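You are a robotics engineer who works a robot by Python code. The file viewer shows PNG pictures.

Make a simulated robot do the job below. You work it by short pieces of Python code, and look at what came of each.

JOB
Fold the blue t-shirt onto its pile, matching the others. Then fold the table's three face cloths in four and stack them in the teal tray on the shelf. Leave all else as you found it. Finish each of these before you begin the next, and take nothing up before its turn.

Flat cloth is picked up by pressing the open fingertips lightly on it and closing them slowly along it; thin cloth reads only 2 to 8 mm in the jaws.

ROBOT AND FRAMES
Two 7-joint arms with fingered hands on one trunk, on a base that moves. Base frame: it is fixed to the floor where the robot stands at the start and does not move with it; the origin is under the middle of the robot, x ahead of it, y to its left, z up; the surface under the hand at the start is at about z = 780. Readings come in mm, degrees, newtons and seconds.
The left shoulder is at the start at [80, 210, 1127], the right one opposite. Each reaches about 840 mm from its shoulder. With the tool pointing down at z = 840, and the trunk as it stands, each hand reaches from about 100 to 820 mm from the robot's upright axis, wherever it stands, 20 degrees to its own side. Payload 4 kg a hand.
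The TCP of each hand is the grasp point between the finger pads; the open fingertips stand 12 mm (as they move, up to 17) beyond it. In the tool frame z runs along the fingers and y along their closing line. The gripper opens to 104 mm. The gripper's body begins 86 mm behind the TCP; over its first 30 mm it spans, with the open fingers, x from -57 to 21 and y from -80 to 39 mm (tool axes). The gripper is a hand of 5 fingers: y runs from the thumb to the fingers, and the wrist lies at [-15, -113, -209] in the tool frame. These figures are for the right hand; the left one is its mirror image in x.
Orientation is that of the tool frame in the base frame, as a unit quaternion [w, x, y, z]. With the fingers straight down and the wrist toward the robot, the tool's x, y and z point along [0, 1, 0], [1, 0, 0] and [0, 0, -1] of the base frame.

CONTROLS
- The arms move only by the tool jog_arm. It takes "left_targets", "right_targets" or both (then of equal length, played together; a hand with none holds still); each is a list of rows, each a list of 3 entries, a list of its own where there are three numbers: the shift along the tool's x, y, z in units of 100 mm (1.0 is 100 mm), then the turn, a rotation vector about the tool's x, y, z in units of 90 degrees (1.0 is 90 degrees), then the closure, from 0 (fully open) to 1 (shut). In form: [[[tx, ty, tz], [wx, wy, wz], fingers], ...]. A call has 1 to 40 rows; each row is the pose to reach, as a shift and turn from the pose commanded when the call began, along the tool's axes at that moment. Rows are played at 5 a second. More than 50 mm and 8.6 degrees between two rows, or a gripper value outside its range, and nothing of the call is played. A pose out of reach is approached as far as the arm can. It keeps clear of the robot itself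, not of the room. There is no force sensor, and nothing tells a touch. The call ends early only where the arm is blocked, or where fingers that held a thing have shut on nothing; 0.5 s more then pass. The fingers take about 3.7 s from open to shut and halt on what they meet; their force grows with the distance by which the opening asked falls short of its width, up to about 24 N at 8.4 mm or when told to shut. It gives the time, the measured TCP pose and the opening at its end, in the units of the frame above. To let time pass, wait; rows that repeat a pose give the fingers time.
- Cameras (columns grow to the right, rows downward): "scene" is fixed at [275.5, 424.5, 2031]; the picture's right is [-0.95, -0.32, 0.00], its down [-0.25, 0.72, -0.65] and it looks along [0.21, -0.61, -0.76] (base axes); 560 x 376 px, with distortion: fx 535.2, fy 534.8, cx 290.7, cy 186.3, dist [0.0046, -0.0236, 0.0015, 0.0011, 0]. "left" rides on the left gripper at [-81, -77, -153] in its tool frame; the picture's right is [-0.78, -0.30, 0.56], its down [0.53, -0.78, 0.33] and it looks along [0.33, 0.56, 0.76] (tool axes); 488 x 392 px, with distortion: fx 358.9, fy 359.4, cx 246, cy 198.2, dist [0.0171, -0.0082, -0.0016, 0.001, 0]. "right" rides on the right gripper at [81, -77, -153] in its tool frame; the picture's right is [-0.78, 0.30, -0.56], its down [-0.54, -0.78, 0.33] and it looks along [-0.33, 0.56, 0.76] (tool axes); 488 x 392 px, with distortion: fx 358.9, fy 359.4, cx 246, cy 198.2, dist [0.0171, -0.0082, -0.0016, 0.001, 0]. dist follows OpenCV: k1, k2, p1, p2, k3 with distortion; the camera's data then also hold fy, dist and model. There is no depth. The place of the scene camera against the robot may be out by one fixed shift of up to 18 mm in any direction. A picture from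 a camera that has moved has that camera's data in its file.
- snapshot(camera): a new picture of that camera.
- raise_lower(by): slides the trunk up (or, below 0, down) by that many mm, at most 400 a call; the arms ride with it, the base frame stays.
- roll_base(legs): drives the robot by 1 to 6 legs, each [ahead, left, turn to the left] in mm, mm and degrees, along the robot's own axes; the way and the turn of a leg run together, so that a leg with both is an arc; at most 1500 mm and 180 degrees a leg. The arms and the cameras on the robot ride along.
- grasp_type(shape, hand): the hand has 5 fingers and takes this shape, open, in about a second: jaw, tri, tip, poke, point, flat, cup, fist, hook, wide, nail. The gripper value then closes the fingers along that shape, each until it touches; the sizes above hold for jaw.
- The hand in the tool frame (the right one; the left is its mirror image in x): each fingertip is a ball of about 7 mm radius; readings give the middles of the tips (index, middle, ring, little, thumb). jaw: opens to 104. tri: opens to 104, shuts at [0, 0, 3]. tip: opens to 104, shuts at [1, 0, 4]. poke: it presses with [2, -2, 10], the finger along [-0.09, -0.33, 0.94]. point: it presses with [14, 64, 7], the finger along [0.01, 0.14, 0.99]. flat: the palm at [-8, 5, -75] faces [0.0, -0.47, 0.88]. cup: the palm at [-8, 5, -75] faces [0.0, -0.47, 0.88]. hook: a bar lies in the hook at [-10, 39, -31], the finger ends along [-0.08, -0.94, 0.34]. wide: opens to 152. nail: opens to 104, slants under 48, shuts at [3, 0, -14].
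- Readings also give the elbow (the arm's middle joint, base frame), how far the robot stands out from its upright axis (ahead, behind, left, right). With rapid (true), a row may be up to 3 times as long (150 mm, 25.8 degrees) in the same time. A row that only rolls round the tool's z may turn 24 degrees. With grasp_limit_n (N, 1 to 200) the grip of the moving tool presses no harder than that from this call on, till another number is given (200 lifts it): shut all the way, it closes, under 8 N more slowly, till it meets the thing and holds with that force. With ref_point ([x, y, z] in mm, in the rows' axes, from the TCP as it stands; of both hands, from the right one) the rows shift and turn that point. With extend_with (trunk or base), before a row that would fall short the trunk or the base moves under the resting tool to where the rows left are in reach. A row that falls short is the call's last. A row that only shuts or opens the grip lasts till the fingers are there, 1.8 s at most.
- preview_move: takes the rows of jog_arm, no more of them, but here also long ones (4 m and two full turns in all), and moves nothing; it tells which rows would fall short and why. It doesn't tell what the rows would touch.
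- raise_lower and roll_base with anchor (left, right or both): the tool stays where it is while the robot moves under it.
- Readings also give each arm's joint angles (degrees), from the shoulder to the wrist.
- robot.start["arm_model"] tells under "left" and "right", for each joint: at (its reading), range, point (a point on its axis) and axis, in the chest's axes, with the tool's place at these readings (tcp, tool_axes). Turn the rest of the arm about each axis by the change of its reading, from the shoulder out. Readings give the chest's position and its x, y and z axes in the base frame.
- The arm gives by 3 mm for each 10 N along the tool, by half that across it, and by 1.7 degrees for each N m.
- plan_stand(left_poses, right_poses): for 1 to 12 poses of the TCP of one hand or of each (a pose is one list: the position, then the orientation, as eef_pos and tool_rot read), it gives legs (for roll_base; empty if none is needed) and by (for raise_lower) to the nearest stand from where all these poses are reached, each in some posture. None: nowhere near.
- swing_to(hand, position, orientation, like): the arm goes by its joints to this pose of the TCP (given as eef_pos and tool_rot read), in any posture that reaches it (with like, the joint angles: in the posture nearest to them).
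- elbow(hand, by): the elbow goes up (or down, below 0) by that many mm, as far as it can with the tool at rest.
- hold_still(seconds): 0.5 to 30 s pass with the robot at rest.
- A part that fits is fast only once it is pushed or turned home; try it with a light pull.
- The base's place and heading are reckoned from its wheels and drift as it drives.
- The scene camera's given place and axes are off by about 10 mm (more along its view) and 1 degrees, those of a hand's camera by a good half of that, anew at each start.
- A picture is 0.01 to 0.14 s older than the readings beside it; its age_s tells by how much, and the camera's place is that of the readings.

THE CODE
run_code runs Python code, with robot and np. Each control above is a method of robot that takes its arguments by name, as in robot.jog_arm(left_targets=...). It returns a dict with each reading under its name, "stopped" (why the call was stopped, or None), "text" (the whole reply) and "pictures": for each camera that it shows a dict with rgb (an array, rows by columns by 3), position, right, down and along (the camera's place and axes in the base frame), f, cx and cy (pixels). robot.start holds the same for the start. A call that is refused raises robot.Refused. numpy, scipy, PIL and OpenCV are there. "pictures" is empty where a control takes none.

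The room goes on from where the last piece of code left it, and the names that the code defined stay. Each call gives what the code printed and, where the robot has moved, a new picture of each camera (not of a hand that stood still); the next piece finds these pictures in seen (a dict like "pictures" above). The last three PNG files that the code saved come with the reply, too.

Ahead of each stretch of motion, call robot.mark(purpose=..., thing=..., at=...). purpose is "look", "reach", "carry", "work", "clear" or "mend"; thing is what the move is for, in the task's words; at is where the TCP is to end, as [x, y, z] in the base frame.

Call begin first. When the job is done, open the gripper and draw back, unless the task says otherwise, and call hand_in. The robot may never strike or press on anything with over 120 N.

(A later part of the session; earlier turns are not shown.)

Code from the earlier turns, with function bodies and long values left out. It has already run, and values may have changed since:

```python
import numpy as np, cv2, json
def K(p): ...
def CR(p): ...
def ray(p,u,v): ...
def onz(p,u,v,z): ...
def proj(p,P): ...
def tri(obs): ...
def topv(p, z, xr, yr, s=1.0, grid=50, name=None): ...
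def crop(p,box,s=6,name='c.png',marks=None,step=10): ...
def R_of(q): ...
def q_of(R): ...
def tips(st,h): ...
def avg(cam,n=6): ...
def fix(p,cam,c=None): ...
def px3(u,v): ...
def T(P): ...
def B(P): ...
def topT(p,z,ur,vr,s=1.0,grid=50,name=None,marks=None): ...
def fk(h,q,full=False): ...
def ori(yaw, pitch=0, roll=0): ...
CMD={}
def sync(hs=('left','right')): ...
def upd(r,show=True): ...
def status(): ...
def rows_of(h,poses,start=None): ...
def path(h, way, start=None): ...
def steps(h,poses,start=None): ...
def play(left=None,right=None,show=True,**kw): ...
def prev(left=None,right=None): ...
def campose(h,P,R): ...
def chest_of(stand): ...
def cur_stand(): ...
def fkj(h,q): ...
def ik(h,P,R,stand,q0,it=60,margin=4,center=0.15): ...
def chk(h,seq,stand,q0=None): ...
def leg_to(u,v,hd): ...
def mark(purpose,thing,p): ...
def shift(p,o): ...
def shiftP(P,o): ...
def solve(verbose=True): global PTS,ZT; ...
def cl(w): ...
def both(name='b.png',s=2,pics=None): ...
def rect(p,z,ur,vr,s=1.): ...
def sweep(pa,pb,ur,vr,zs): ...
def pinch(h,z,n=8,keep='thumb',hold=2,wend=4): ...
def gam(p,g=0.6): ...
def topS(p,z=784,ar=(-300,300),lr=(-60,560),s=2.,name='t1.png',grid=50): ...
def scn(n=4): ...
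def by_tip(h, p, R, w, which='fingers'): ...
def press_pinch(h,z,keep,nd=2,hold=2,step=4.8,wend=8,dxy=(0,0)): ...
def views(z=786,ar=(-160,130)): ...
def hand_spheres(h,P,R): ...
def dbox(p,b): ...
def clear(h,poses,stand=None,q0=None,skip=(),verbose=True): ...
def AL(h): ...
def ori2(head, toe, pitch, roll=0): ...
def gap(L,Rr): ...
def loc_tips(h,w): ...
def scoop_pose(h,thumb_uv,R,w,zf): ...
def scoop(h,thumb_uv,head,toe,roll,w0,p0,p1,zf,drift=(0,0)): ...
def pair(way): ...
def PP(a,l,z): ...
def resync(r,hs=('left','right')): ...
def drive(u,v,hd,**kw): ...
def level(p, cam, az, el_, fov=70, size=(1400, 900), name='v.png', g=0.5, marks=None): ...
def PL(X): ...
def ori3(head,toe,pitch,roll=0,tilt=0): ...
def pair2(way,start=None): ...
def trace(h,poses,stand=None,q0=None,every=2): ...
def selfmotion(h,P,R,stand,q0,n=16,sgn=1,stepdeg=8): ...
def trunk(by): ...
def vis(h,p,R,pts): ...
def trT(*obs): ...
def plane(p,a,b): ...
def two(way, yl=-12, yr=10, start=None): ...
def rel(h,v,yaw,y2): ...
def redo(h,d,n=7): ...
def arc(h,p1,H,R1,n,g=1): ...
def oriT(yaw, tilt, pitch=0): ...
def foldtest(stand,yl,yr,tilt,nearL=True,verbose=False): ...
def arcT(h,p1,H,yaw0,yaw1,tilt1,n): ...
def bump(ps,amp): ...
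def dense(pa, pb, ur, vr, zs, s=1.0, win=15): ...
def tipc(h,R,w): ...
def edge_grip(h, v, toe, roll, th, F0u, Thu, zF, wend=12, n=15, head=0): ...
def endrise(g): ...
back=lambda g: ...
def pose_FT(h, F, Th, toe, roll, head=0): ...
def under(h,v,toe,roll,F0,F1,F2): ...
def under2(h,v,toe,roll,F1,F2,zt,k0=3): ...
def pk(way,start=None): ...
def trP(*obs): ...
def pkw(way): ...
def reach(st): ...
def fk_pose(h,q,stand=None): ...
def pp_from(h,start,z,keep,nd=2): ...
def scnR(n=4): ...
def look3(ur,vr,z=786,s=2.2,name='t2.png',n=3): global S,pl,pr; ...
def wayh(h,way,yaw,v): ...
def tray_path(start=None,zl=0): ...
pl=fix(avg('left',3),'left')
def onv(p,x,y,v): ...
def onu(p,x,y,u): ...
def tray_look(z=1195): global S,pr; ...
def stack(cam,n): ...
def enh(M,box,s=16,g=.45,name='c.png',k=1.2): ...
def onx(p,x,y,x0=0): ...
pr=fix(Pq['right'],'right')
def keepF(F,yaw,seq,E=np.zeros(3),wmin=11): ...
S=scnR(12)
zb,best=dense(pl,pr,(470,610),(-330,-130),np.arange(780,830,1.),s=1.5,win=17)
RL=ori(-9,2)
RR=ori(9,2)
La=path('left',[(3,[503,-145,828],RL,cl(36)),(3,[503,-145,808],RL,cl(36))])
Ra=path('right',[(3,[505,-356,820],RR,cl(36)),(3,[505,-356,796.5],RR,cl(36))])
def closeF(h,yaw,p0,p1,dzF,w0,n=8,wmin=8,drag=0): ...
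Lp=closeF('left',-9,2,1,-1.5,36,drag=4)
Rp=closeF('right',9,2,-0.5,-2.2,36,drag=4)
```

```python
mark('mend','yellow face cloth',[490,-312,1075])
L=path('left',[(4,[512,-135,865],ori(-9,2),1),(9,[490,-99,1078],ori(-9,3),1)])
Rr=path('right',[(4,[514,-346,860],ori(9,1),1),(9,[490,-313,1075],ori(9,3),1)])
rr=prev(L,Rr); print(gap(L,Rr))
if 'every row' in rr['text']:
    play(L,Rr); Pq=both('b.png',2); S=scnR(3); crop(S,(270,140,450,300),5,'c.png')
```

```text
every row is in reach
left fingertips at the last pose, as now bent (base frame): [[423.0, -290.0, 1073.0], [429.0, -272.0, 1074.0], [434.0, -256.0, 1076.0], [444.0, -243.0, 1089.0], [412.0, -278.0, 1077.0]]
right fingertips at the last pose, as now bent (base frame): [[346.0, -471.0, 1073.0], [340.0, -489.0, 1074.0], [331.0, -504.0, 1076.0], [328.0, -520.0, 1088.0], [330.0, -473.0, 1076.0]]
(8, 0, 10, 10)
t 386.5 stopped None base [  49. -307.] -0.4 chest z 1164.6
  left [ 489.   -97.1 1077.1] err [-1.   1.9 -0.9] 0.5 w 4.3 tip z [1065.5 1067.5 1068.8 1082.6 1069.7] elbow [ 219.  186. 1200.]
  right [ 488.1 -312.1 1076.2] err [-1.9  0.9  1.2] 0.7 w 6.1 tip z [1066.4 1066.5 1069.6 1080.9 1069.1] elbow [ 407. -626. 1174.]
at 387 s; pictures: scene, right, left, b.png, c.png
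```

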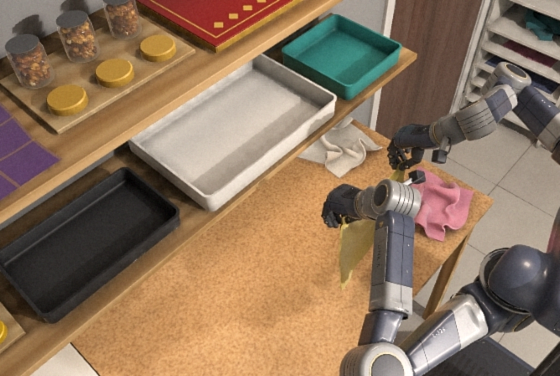

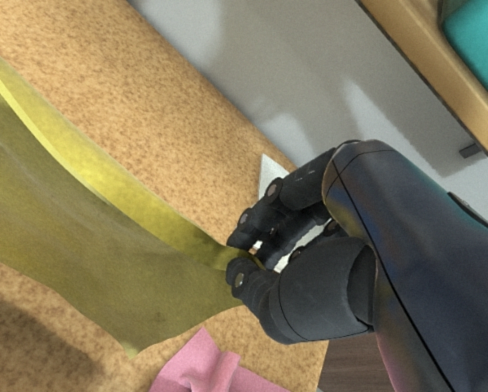

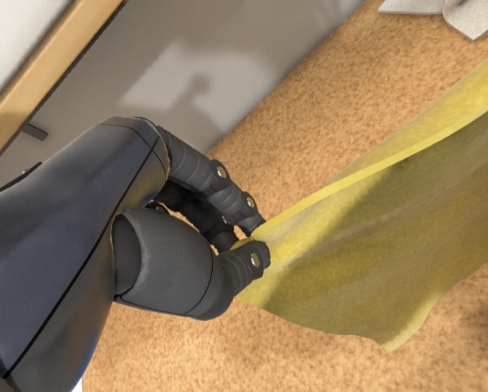

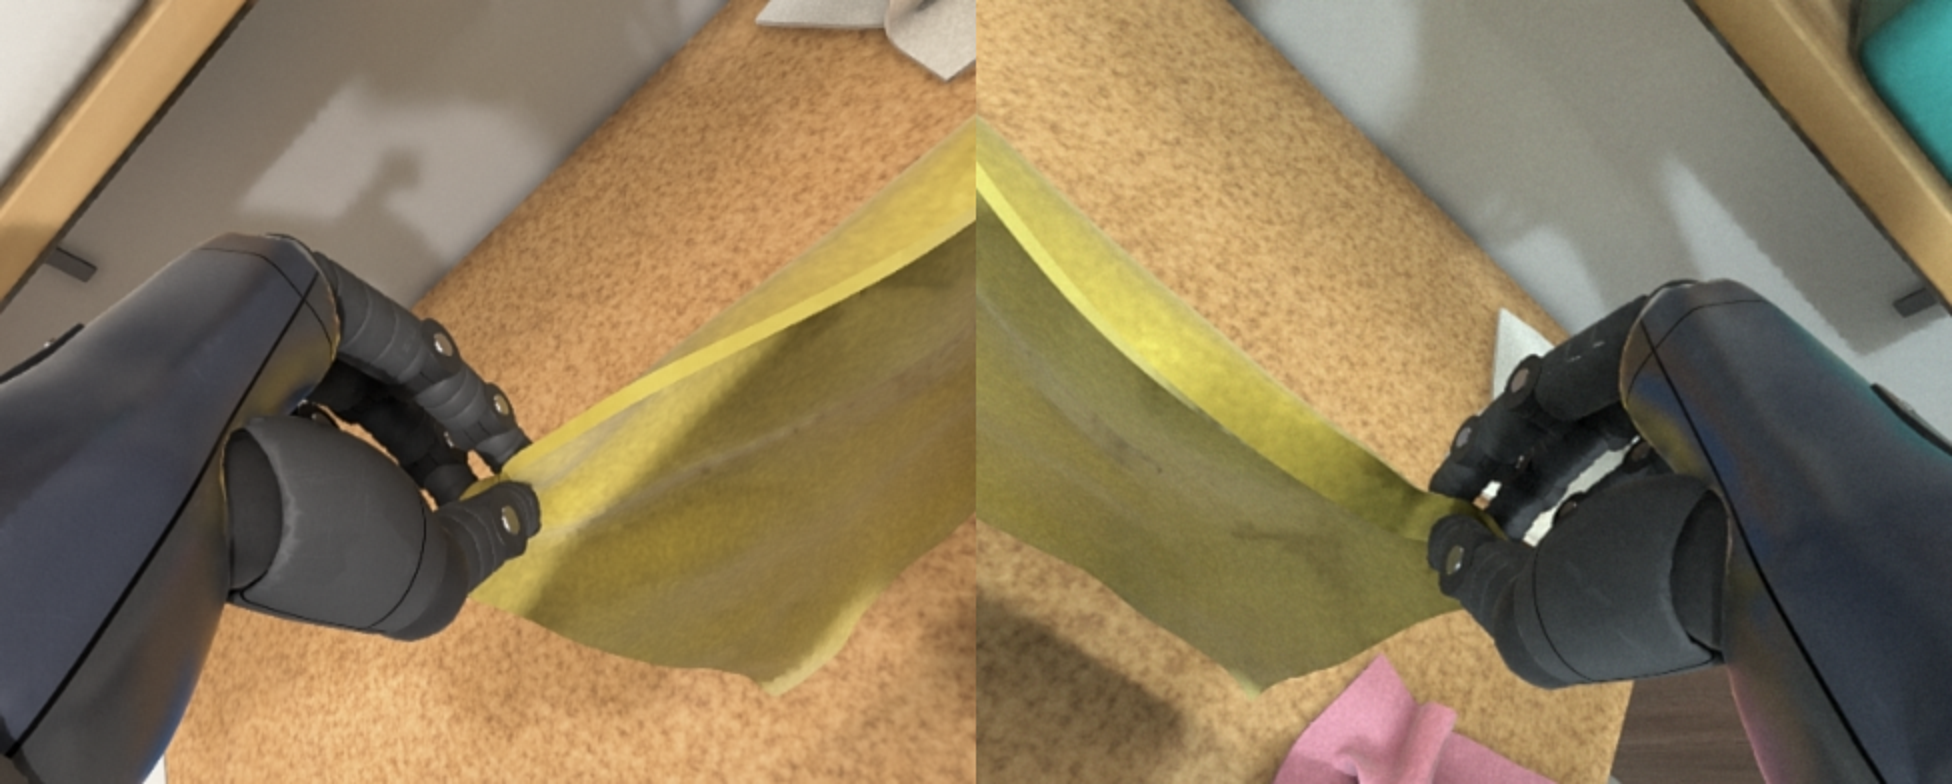

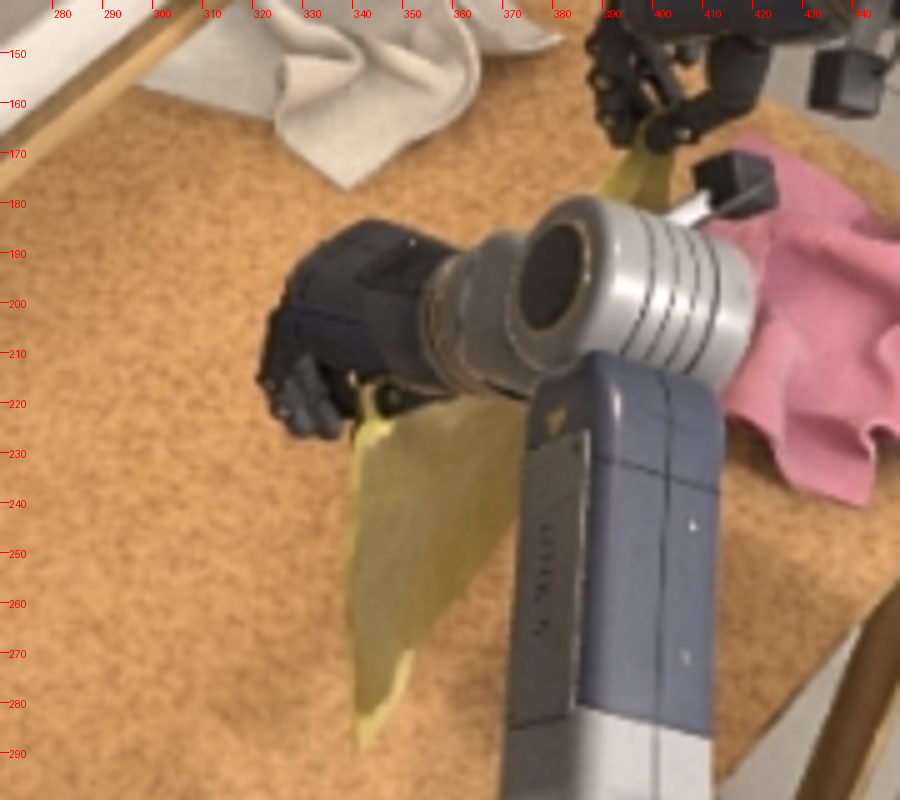

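```python
pl=fix(Pq['left'],'left'); pr=fix(Pq['right'],'right')
c,_=trT((S,341.5,290),(pl,389,350)); print('left bottom',c,_,'right bottom',[T(onz(pr,140,349,z)).round().tolist() for z in (825,835,845)])
mark('work','yellow face cloth',[668,-313,872])
L=path('left',[(3,[497,-99,1040],ori(-9,3),1),(9,[670,-99,880],ori(-9,4),1)])
Rr=path('right',[(3,[497,-313,1030],ori(9,3),1),(9,[670,-313,870],ori(9,4),1)])
rr=prev(L,Rr)
if 'every row' in rr['text']:
    play(L,Rr); S=scnR(4); topT(S,784,(440,720),(-400,0),s=3,name='top.png')
```

```text
left bottom [464.3 -77.  816.1] [0.8 0.8] right bottom [[490.0, -355.0, 825.0], [487.0, -352.0, 835.0], [485.0, -349.0, 845.0]]
every row is in reach
left fingertips at the last pose, as now bent (base frame): [[590.0, -358.0, 875.0], [595.0, -340.0, 877.0], [600.0, -324.0, 879.0], [609.0, -311.0, 892.0], [579.0, -346.0, 879.0]]
right fingertips at the last pose, as now bent (base frame): [[514.0, -541.0, 870.0], [508.0, -558.0, 869.0], [498.0, -572.0, 873.0], [495.0, -588.0, 885.0], [498.0, -541.0, 872.0]]
t 390.4 stopped None base [  49. -307.] -0.4 chest z 1162.7
  left [669.5 -96.2 878.8] err [-0.5  2.8 -1.2] 0.3 w 4.3 tip z [867.4 869.3 870.5 884.3 871.4] elbow [ 312.  130. 1094.]
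  right [ 670.  -311.4  871.8] err [-0.   1.6  1.8] 0.4 w 6.1 tip z [862.1 862.3 865.4 876.7 864.6] elbow [ 400. -613. 1082.]
at 390 s; pictures: scene, right, left, top.png
```

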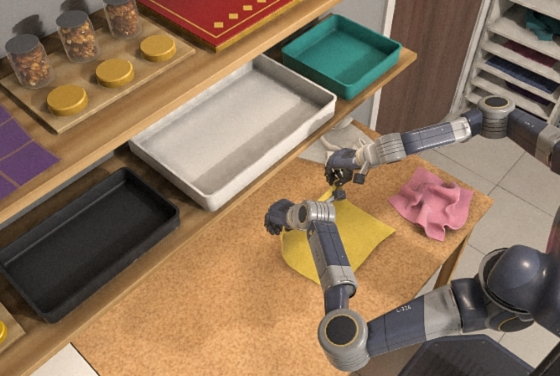

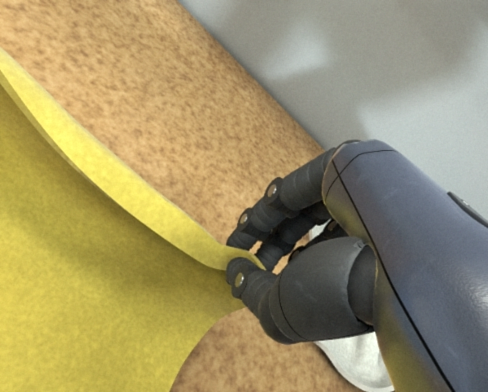

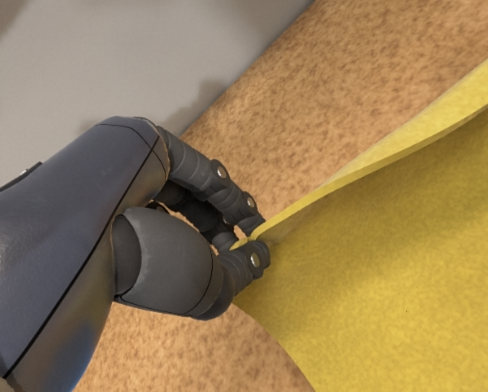

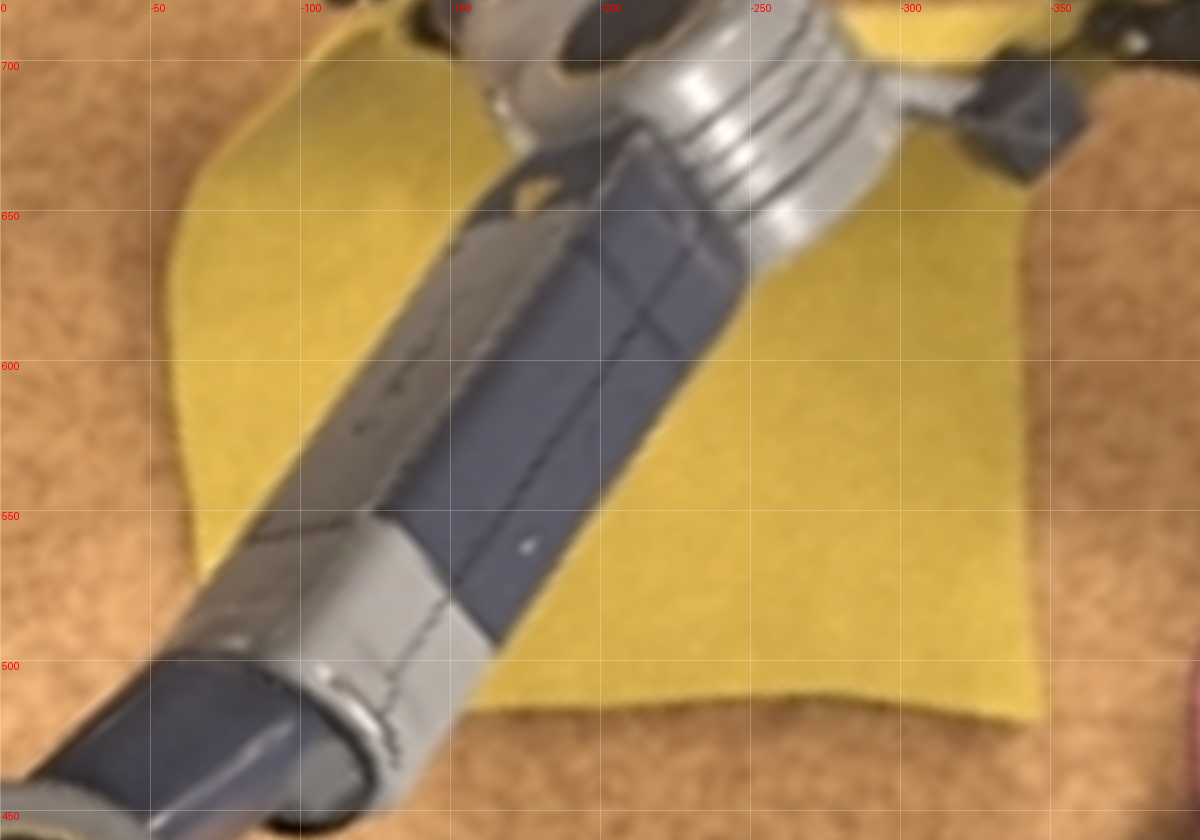

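```python
mark('work','yellow face cloth',[526,-315,815])
L=path('left',[(4,[595,-100,868],ori(-9,3),1),(5,[512,-101,817],ori(-9,0),1)])
Rr=path('right',[(4,[600,-314,860],ori(9,3),1),(5,[526,-315,814],ori(9,-3),1)])
rr=prev(L,Rr)
if 'every row' in rr['text']:
    play(L,Rr); look3((440,720),(-400,0),z=790)
```

```text
every row is in reach
left fingertips at the last pose, as now bent (base frame): [[443.0, -300.0, 811.0], [448.0, -282.0, 813.0], [453.0, -266.0, 815.0], [462.0, -254.0, 828.0], [432.0, -289.0, 816.0]]
right fingertips at the last pose, as now bent (base frame): [[380.0, -487.0, 811.0], [374.0, -504.0, 811.0], [365.0, -519.0, 815.0], [364.0, -535.0, 827.0], [365.0, -488.0, 816.0]]
t 392.7 stopped None base [  49. -307.] -0.4 chest z 1162.2
  left [511.3 -99.5 816. ] err [-0.7  1.5 -1. ] 0.5 w 4.3 tip z [803.8 806.  807.4 821.2 808.7] elbow [ 214.  168. 1053.]
  right [ 526.7 -313.9  816.2] err [0.7 1.1 2.2] 0.6 w 6.1 tip z [805.  805.3 809.1 820.2 809.3] elbow [ 374. -643. 1045.]
at 393 s; pictures: scene, right, left, t2.png, b.png
```

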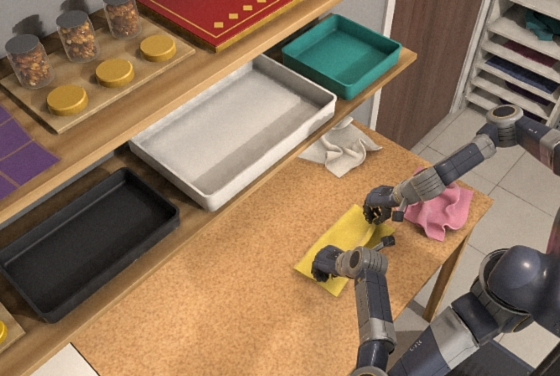

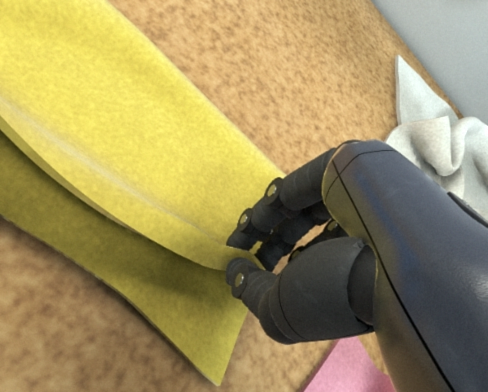

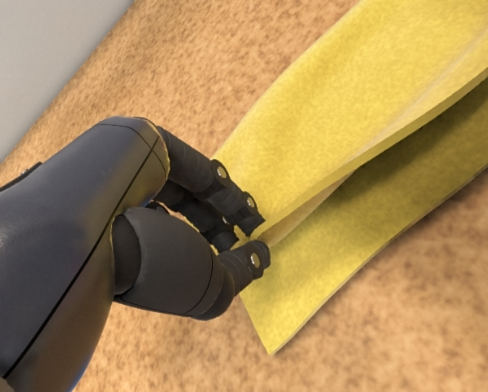

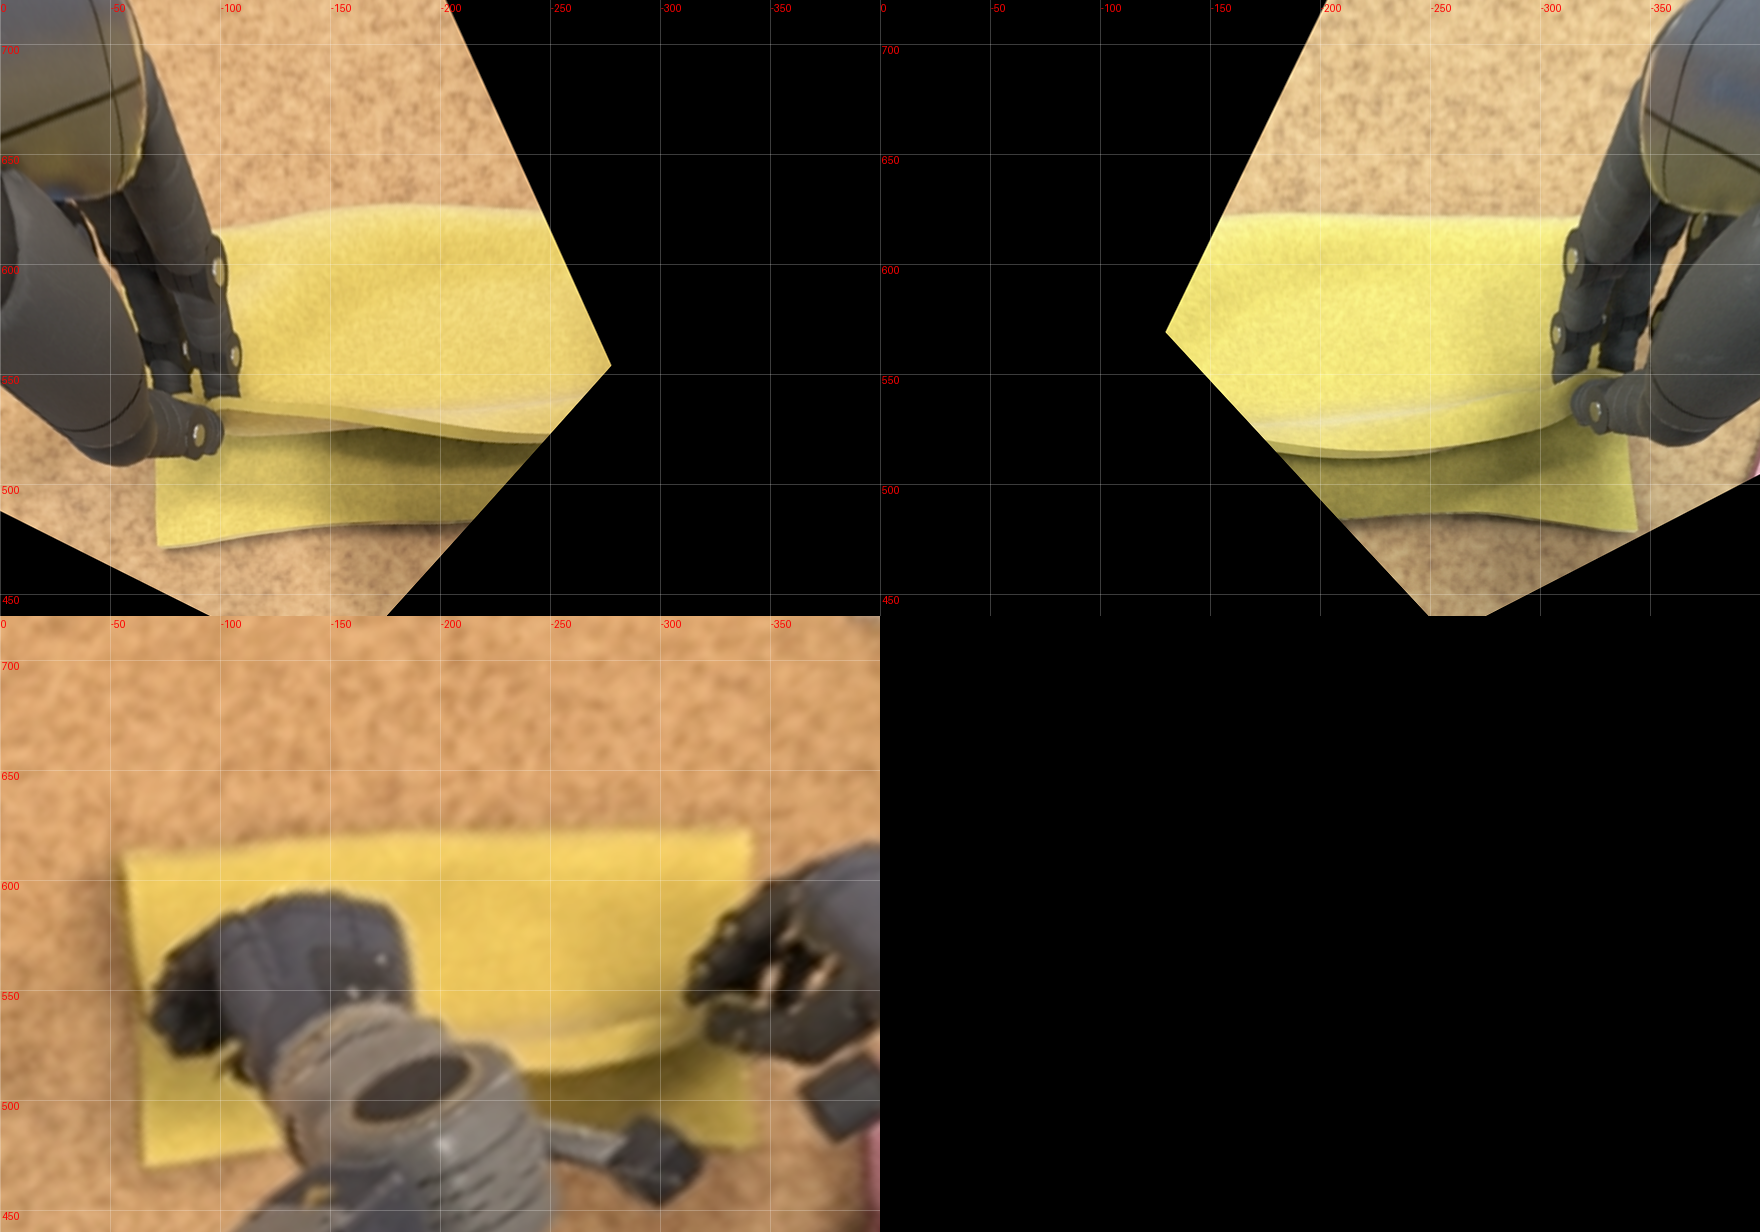

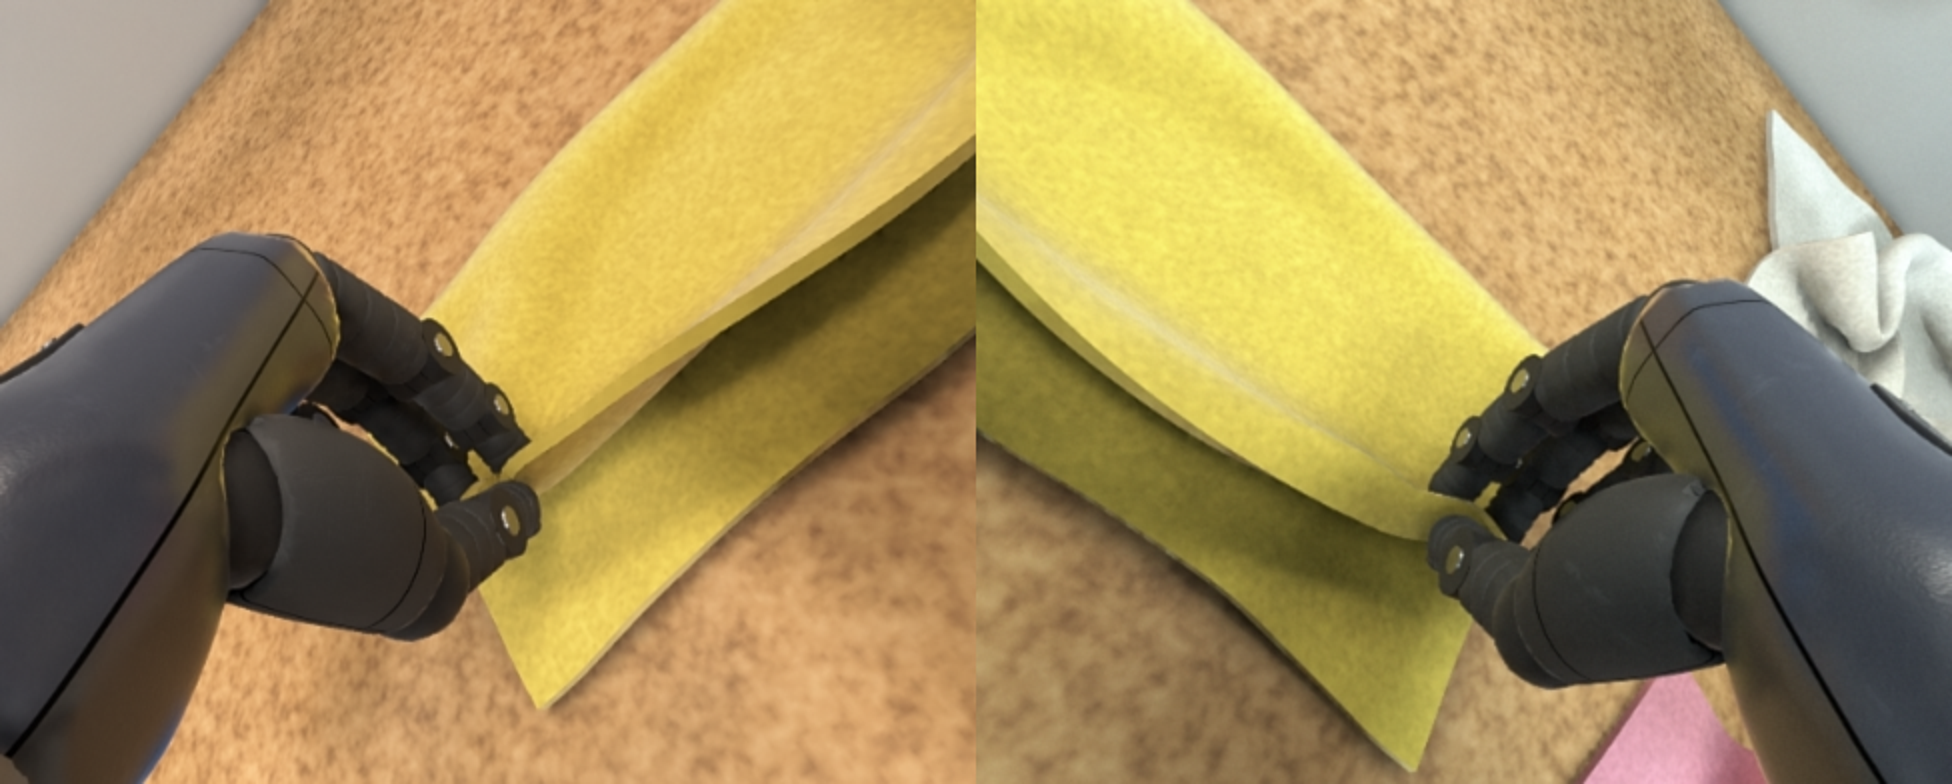

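```python
mark('clear','yellow face cloth',[495,-315,813])
wayL=[(3,499,811,-3,1),(1,498,811,-3,1),(6,485,812,-3,cl(34)),(1,485,812,-3,cl(36))]
wayR=[(3,513,811,-8,1),(1,512,811,-8,1),(6,497,812,-8,cl(38)),(1,496,812,-8,cl(40))]
L=wayh('left',wayL,-9,-95); Rr=wayh('right',wayR,9,-315)
cu,cv=548,-205
L+=path('left',[(3,[480,-80,858],ori(-12,-2),cl(40)),(6,[470,-15,905],ori(-24,4),cl(44))],L[-1])
Rr+=path('right',[(3,[503,-312,850],ori(22,-3),cl(54)),(9,[cu,cv,850],ori(91,2),cl(98))],Rr[-1])
rr=prev(L,Rr); print(gap(L,Rr),steps('right',Rr))
if 'every row' in rr['text']:
    play(L,Rr); look3((440,720),(-400,0),z=788)
```

```text
every row is in reach
left fingertips at the last pose, as now bent (base frame): [[433.0, -206.0, 900.0], [442.0, -190.0, 901.0], [451.0, -176.0, 903.0], [463.0, -166.0, 916.0], [425.0, -192.0, 904.0]]
right fingertips at the last pose, as now bent (base frame): [[427.0, -383.0, 849.0], [443.0, -392.0, 849.0], [455.0, -403.0, 853.0], [471.0, -408.0, 865.0], [425.0, -399.0, 852.0]]
(16, 0, 10, 10) (np.float64(18.6), np.float64(7.7))
t 398.3 stopped None base [  49. -307.] -0.4 chest z 1162.8
  left [469.3 -12.9 903.7] err [-0.7  2.1 -1.3] 0.6 w 41.9 tip z [895.2 895.4 898.3 910.4 891.6] elbow [  97.  199. 1149.]
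  right [ 549.2 -204.4  852.1] err [1.2 0.6 2.1] 0.5 w 96.8 tip z [843.  843.5 845.9 865.9 839.9] elbow [ 406. -582. 1071.]
at 398 s; pictures: scene, right, left, t2.png, b.png
```

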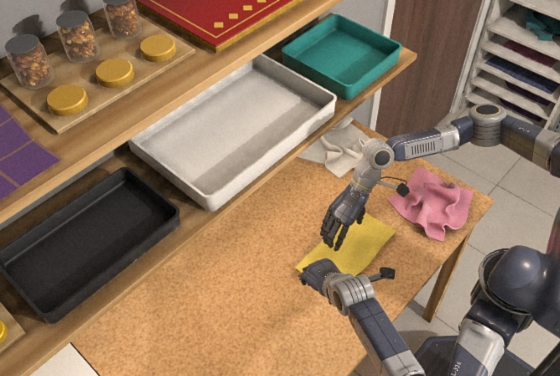

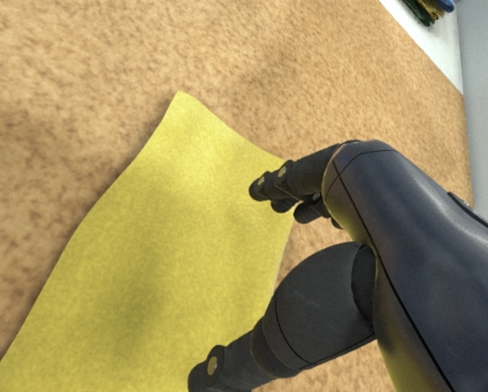

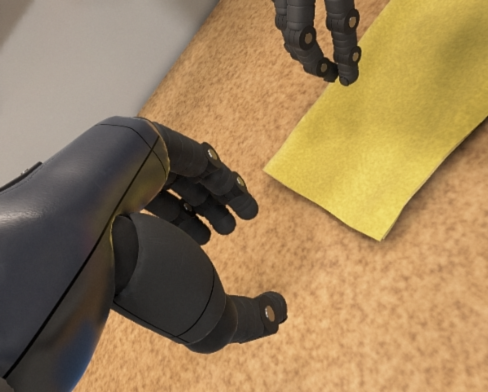

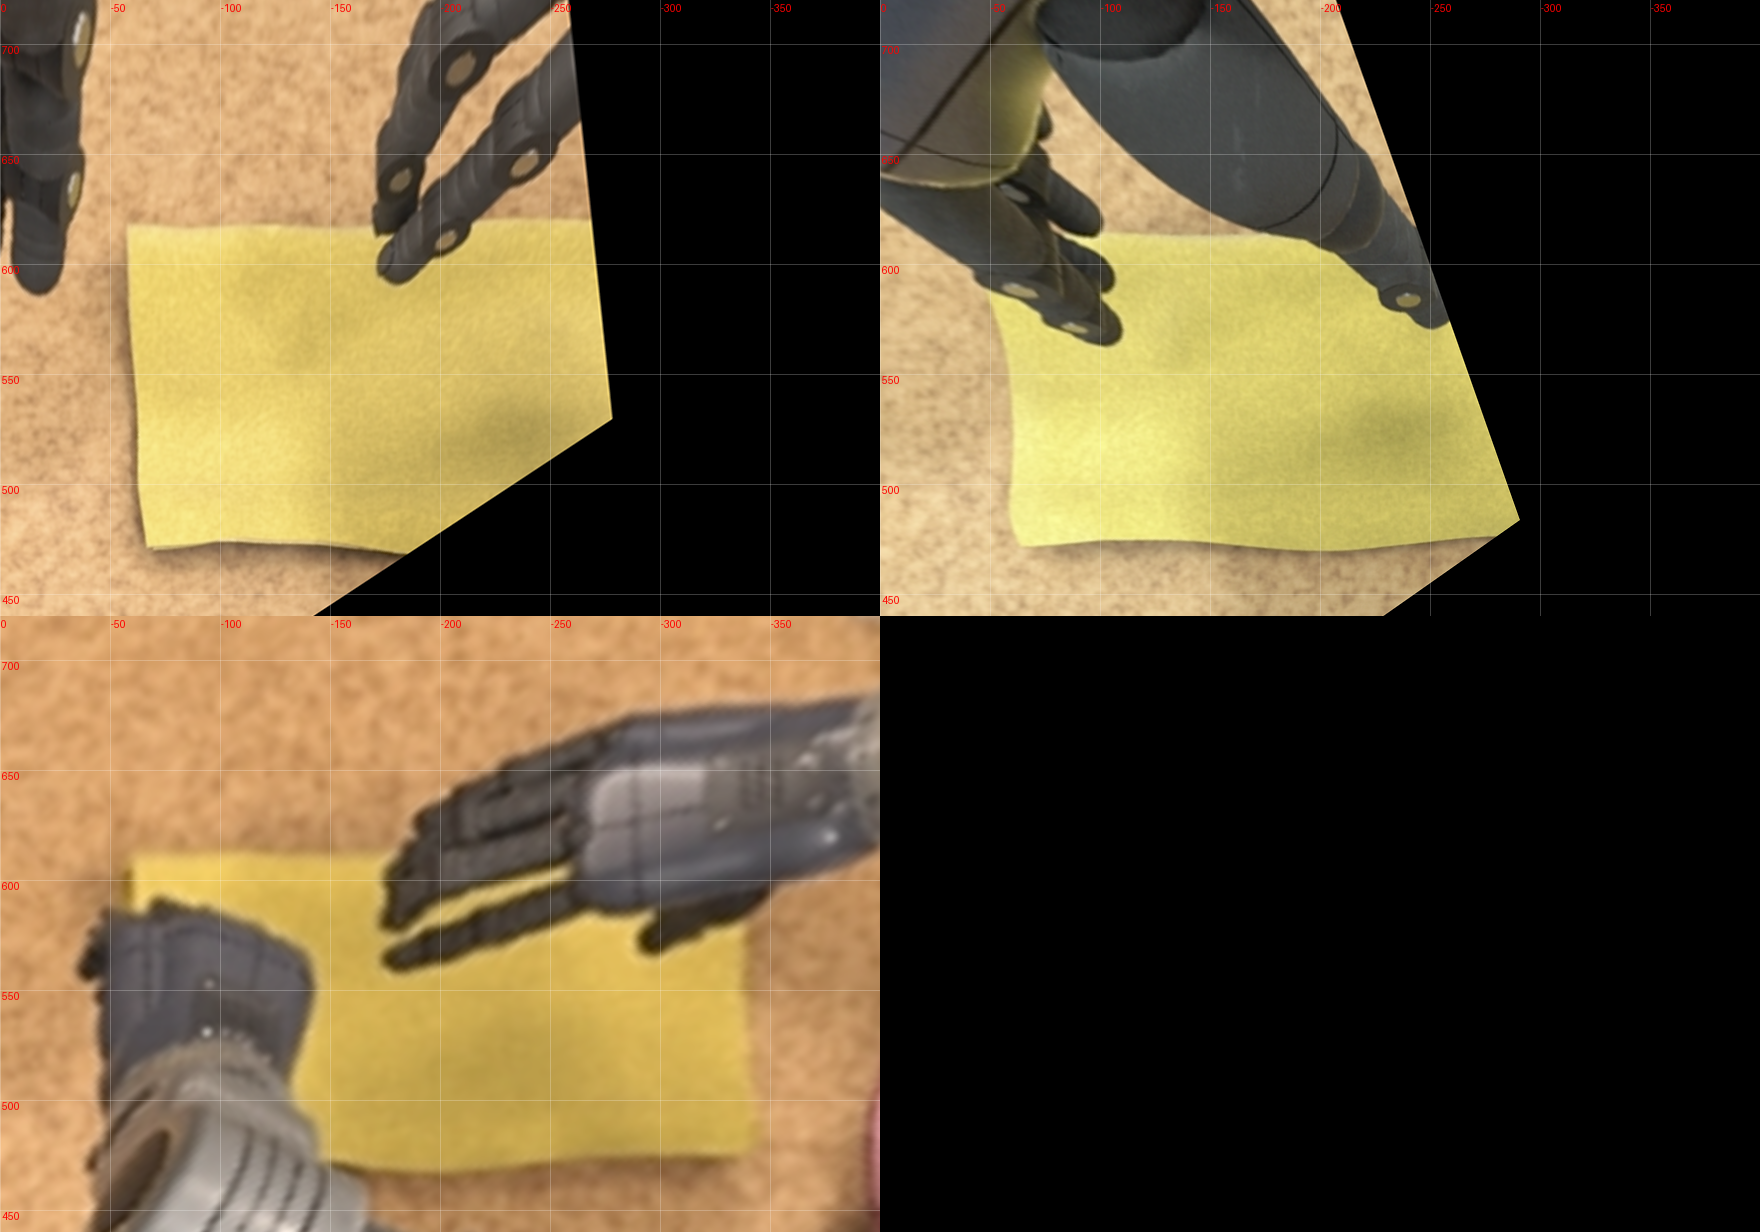

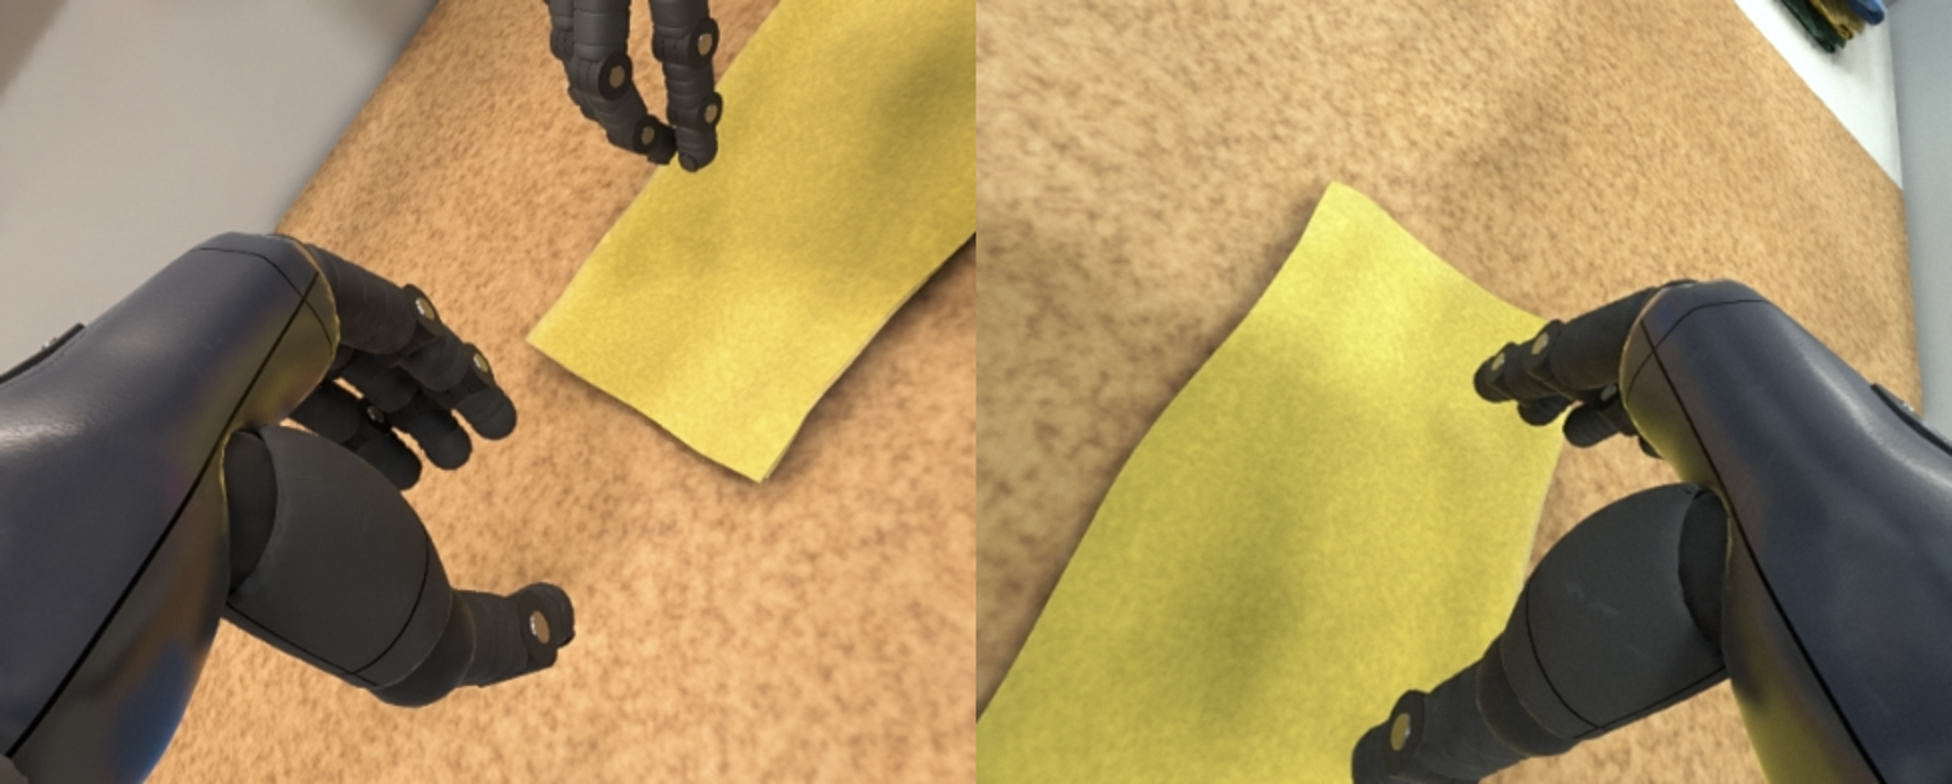

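```python
def centre_pinch(u,v,yaw,w0=98,z=792.5):
    d=path('right',[(3,[u,v,812],ori(yaw,0.7),cl(w0)),(3,[u,v,z],ori(yaw,0.7),cl(w0))])
    m=int(w0//4.9); c=[(B([u,v,z]),ori(yaw,0.7+2.3*i/m),cl(w0*(1-i/m))) for i in range(1,m+1)]
    return d+c+[c[-1]]*2
mark('reach','yellow face cloth',[541,-210,793])
Rp=centre_pinch(540.5,-211,91.5)
play(None,Rp); look3((440,720),(-400,0),z=788)
```

```text
t 404.1 stopped None base [  49. -307.] -0.4 chest z 1162.3
  left [469.  -12.9 903.7] err [-1.   2.1 -1.3] 0.6 w 41.9 tip z [895.2 895.4 898.3 910.4 891.6] elbow [  97.  199. 1149.]
  right [ 541.8 -209.2  796.6] err [1.3 1.8 4.1] 0.7 w 16.3 tip z [786.8 787.1 789.8 802.5 788.9] elbow [ 392. -584. 1039.]
at 404 s; pictures: scene, right, t2.png, b.png
```

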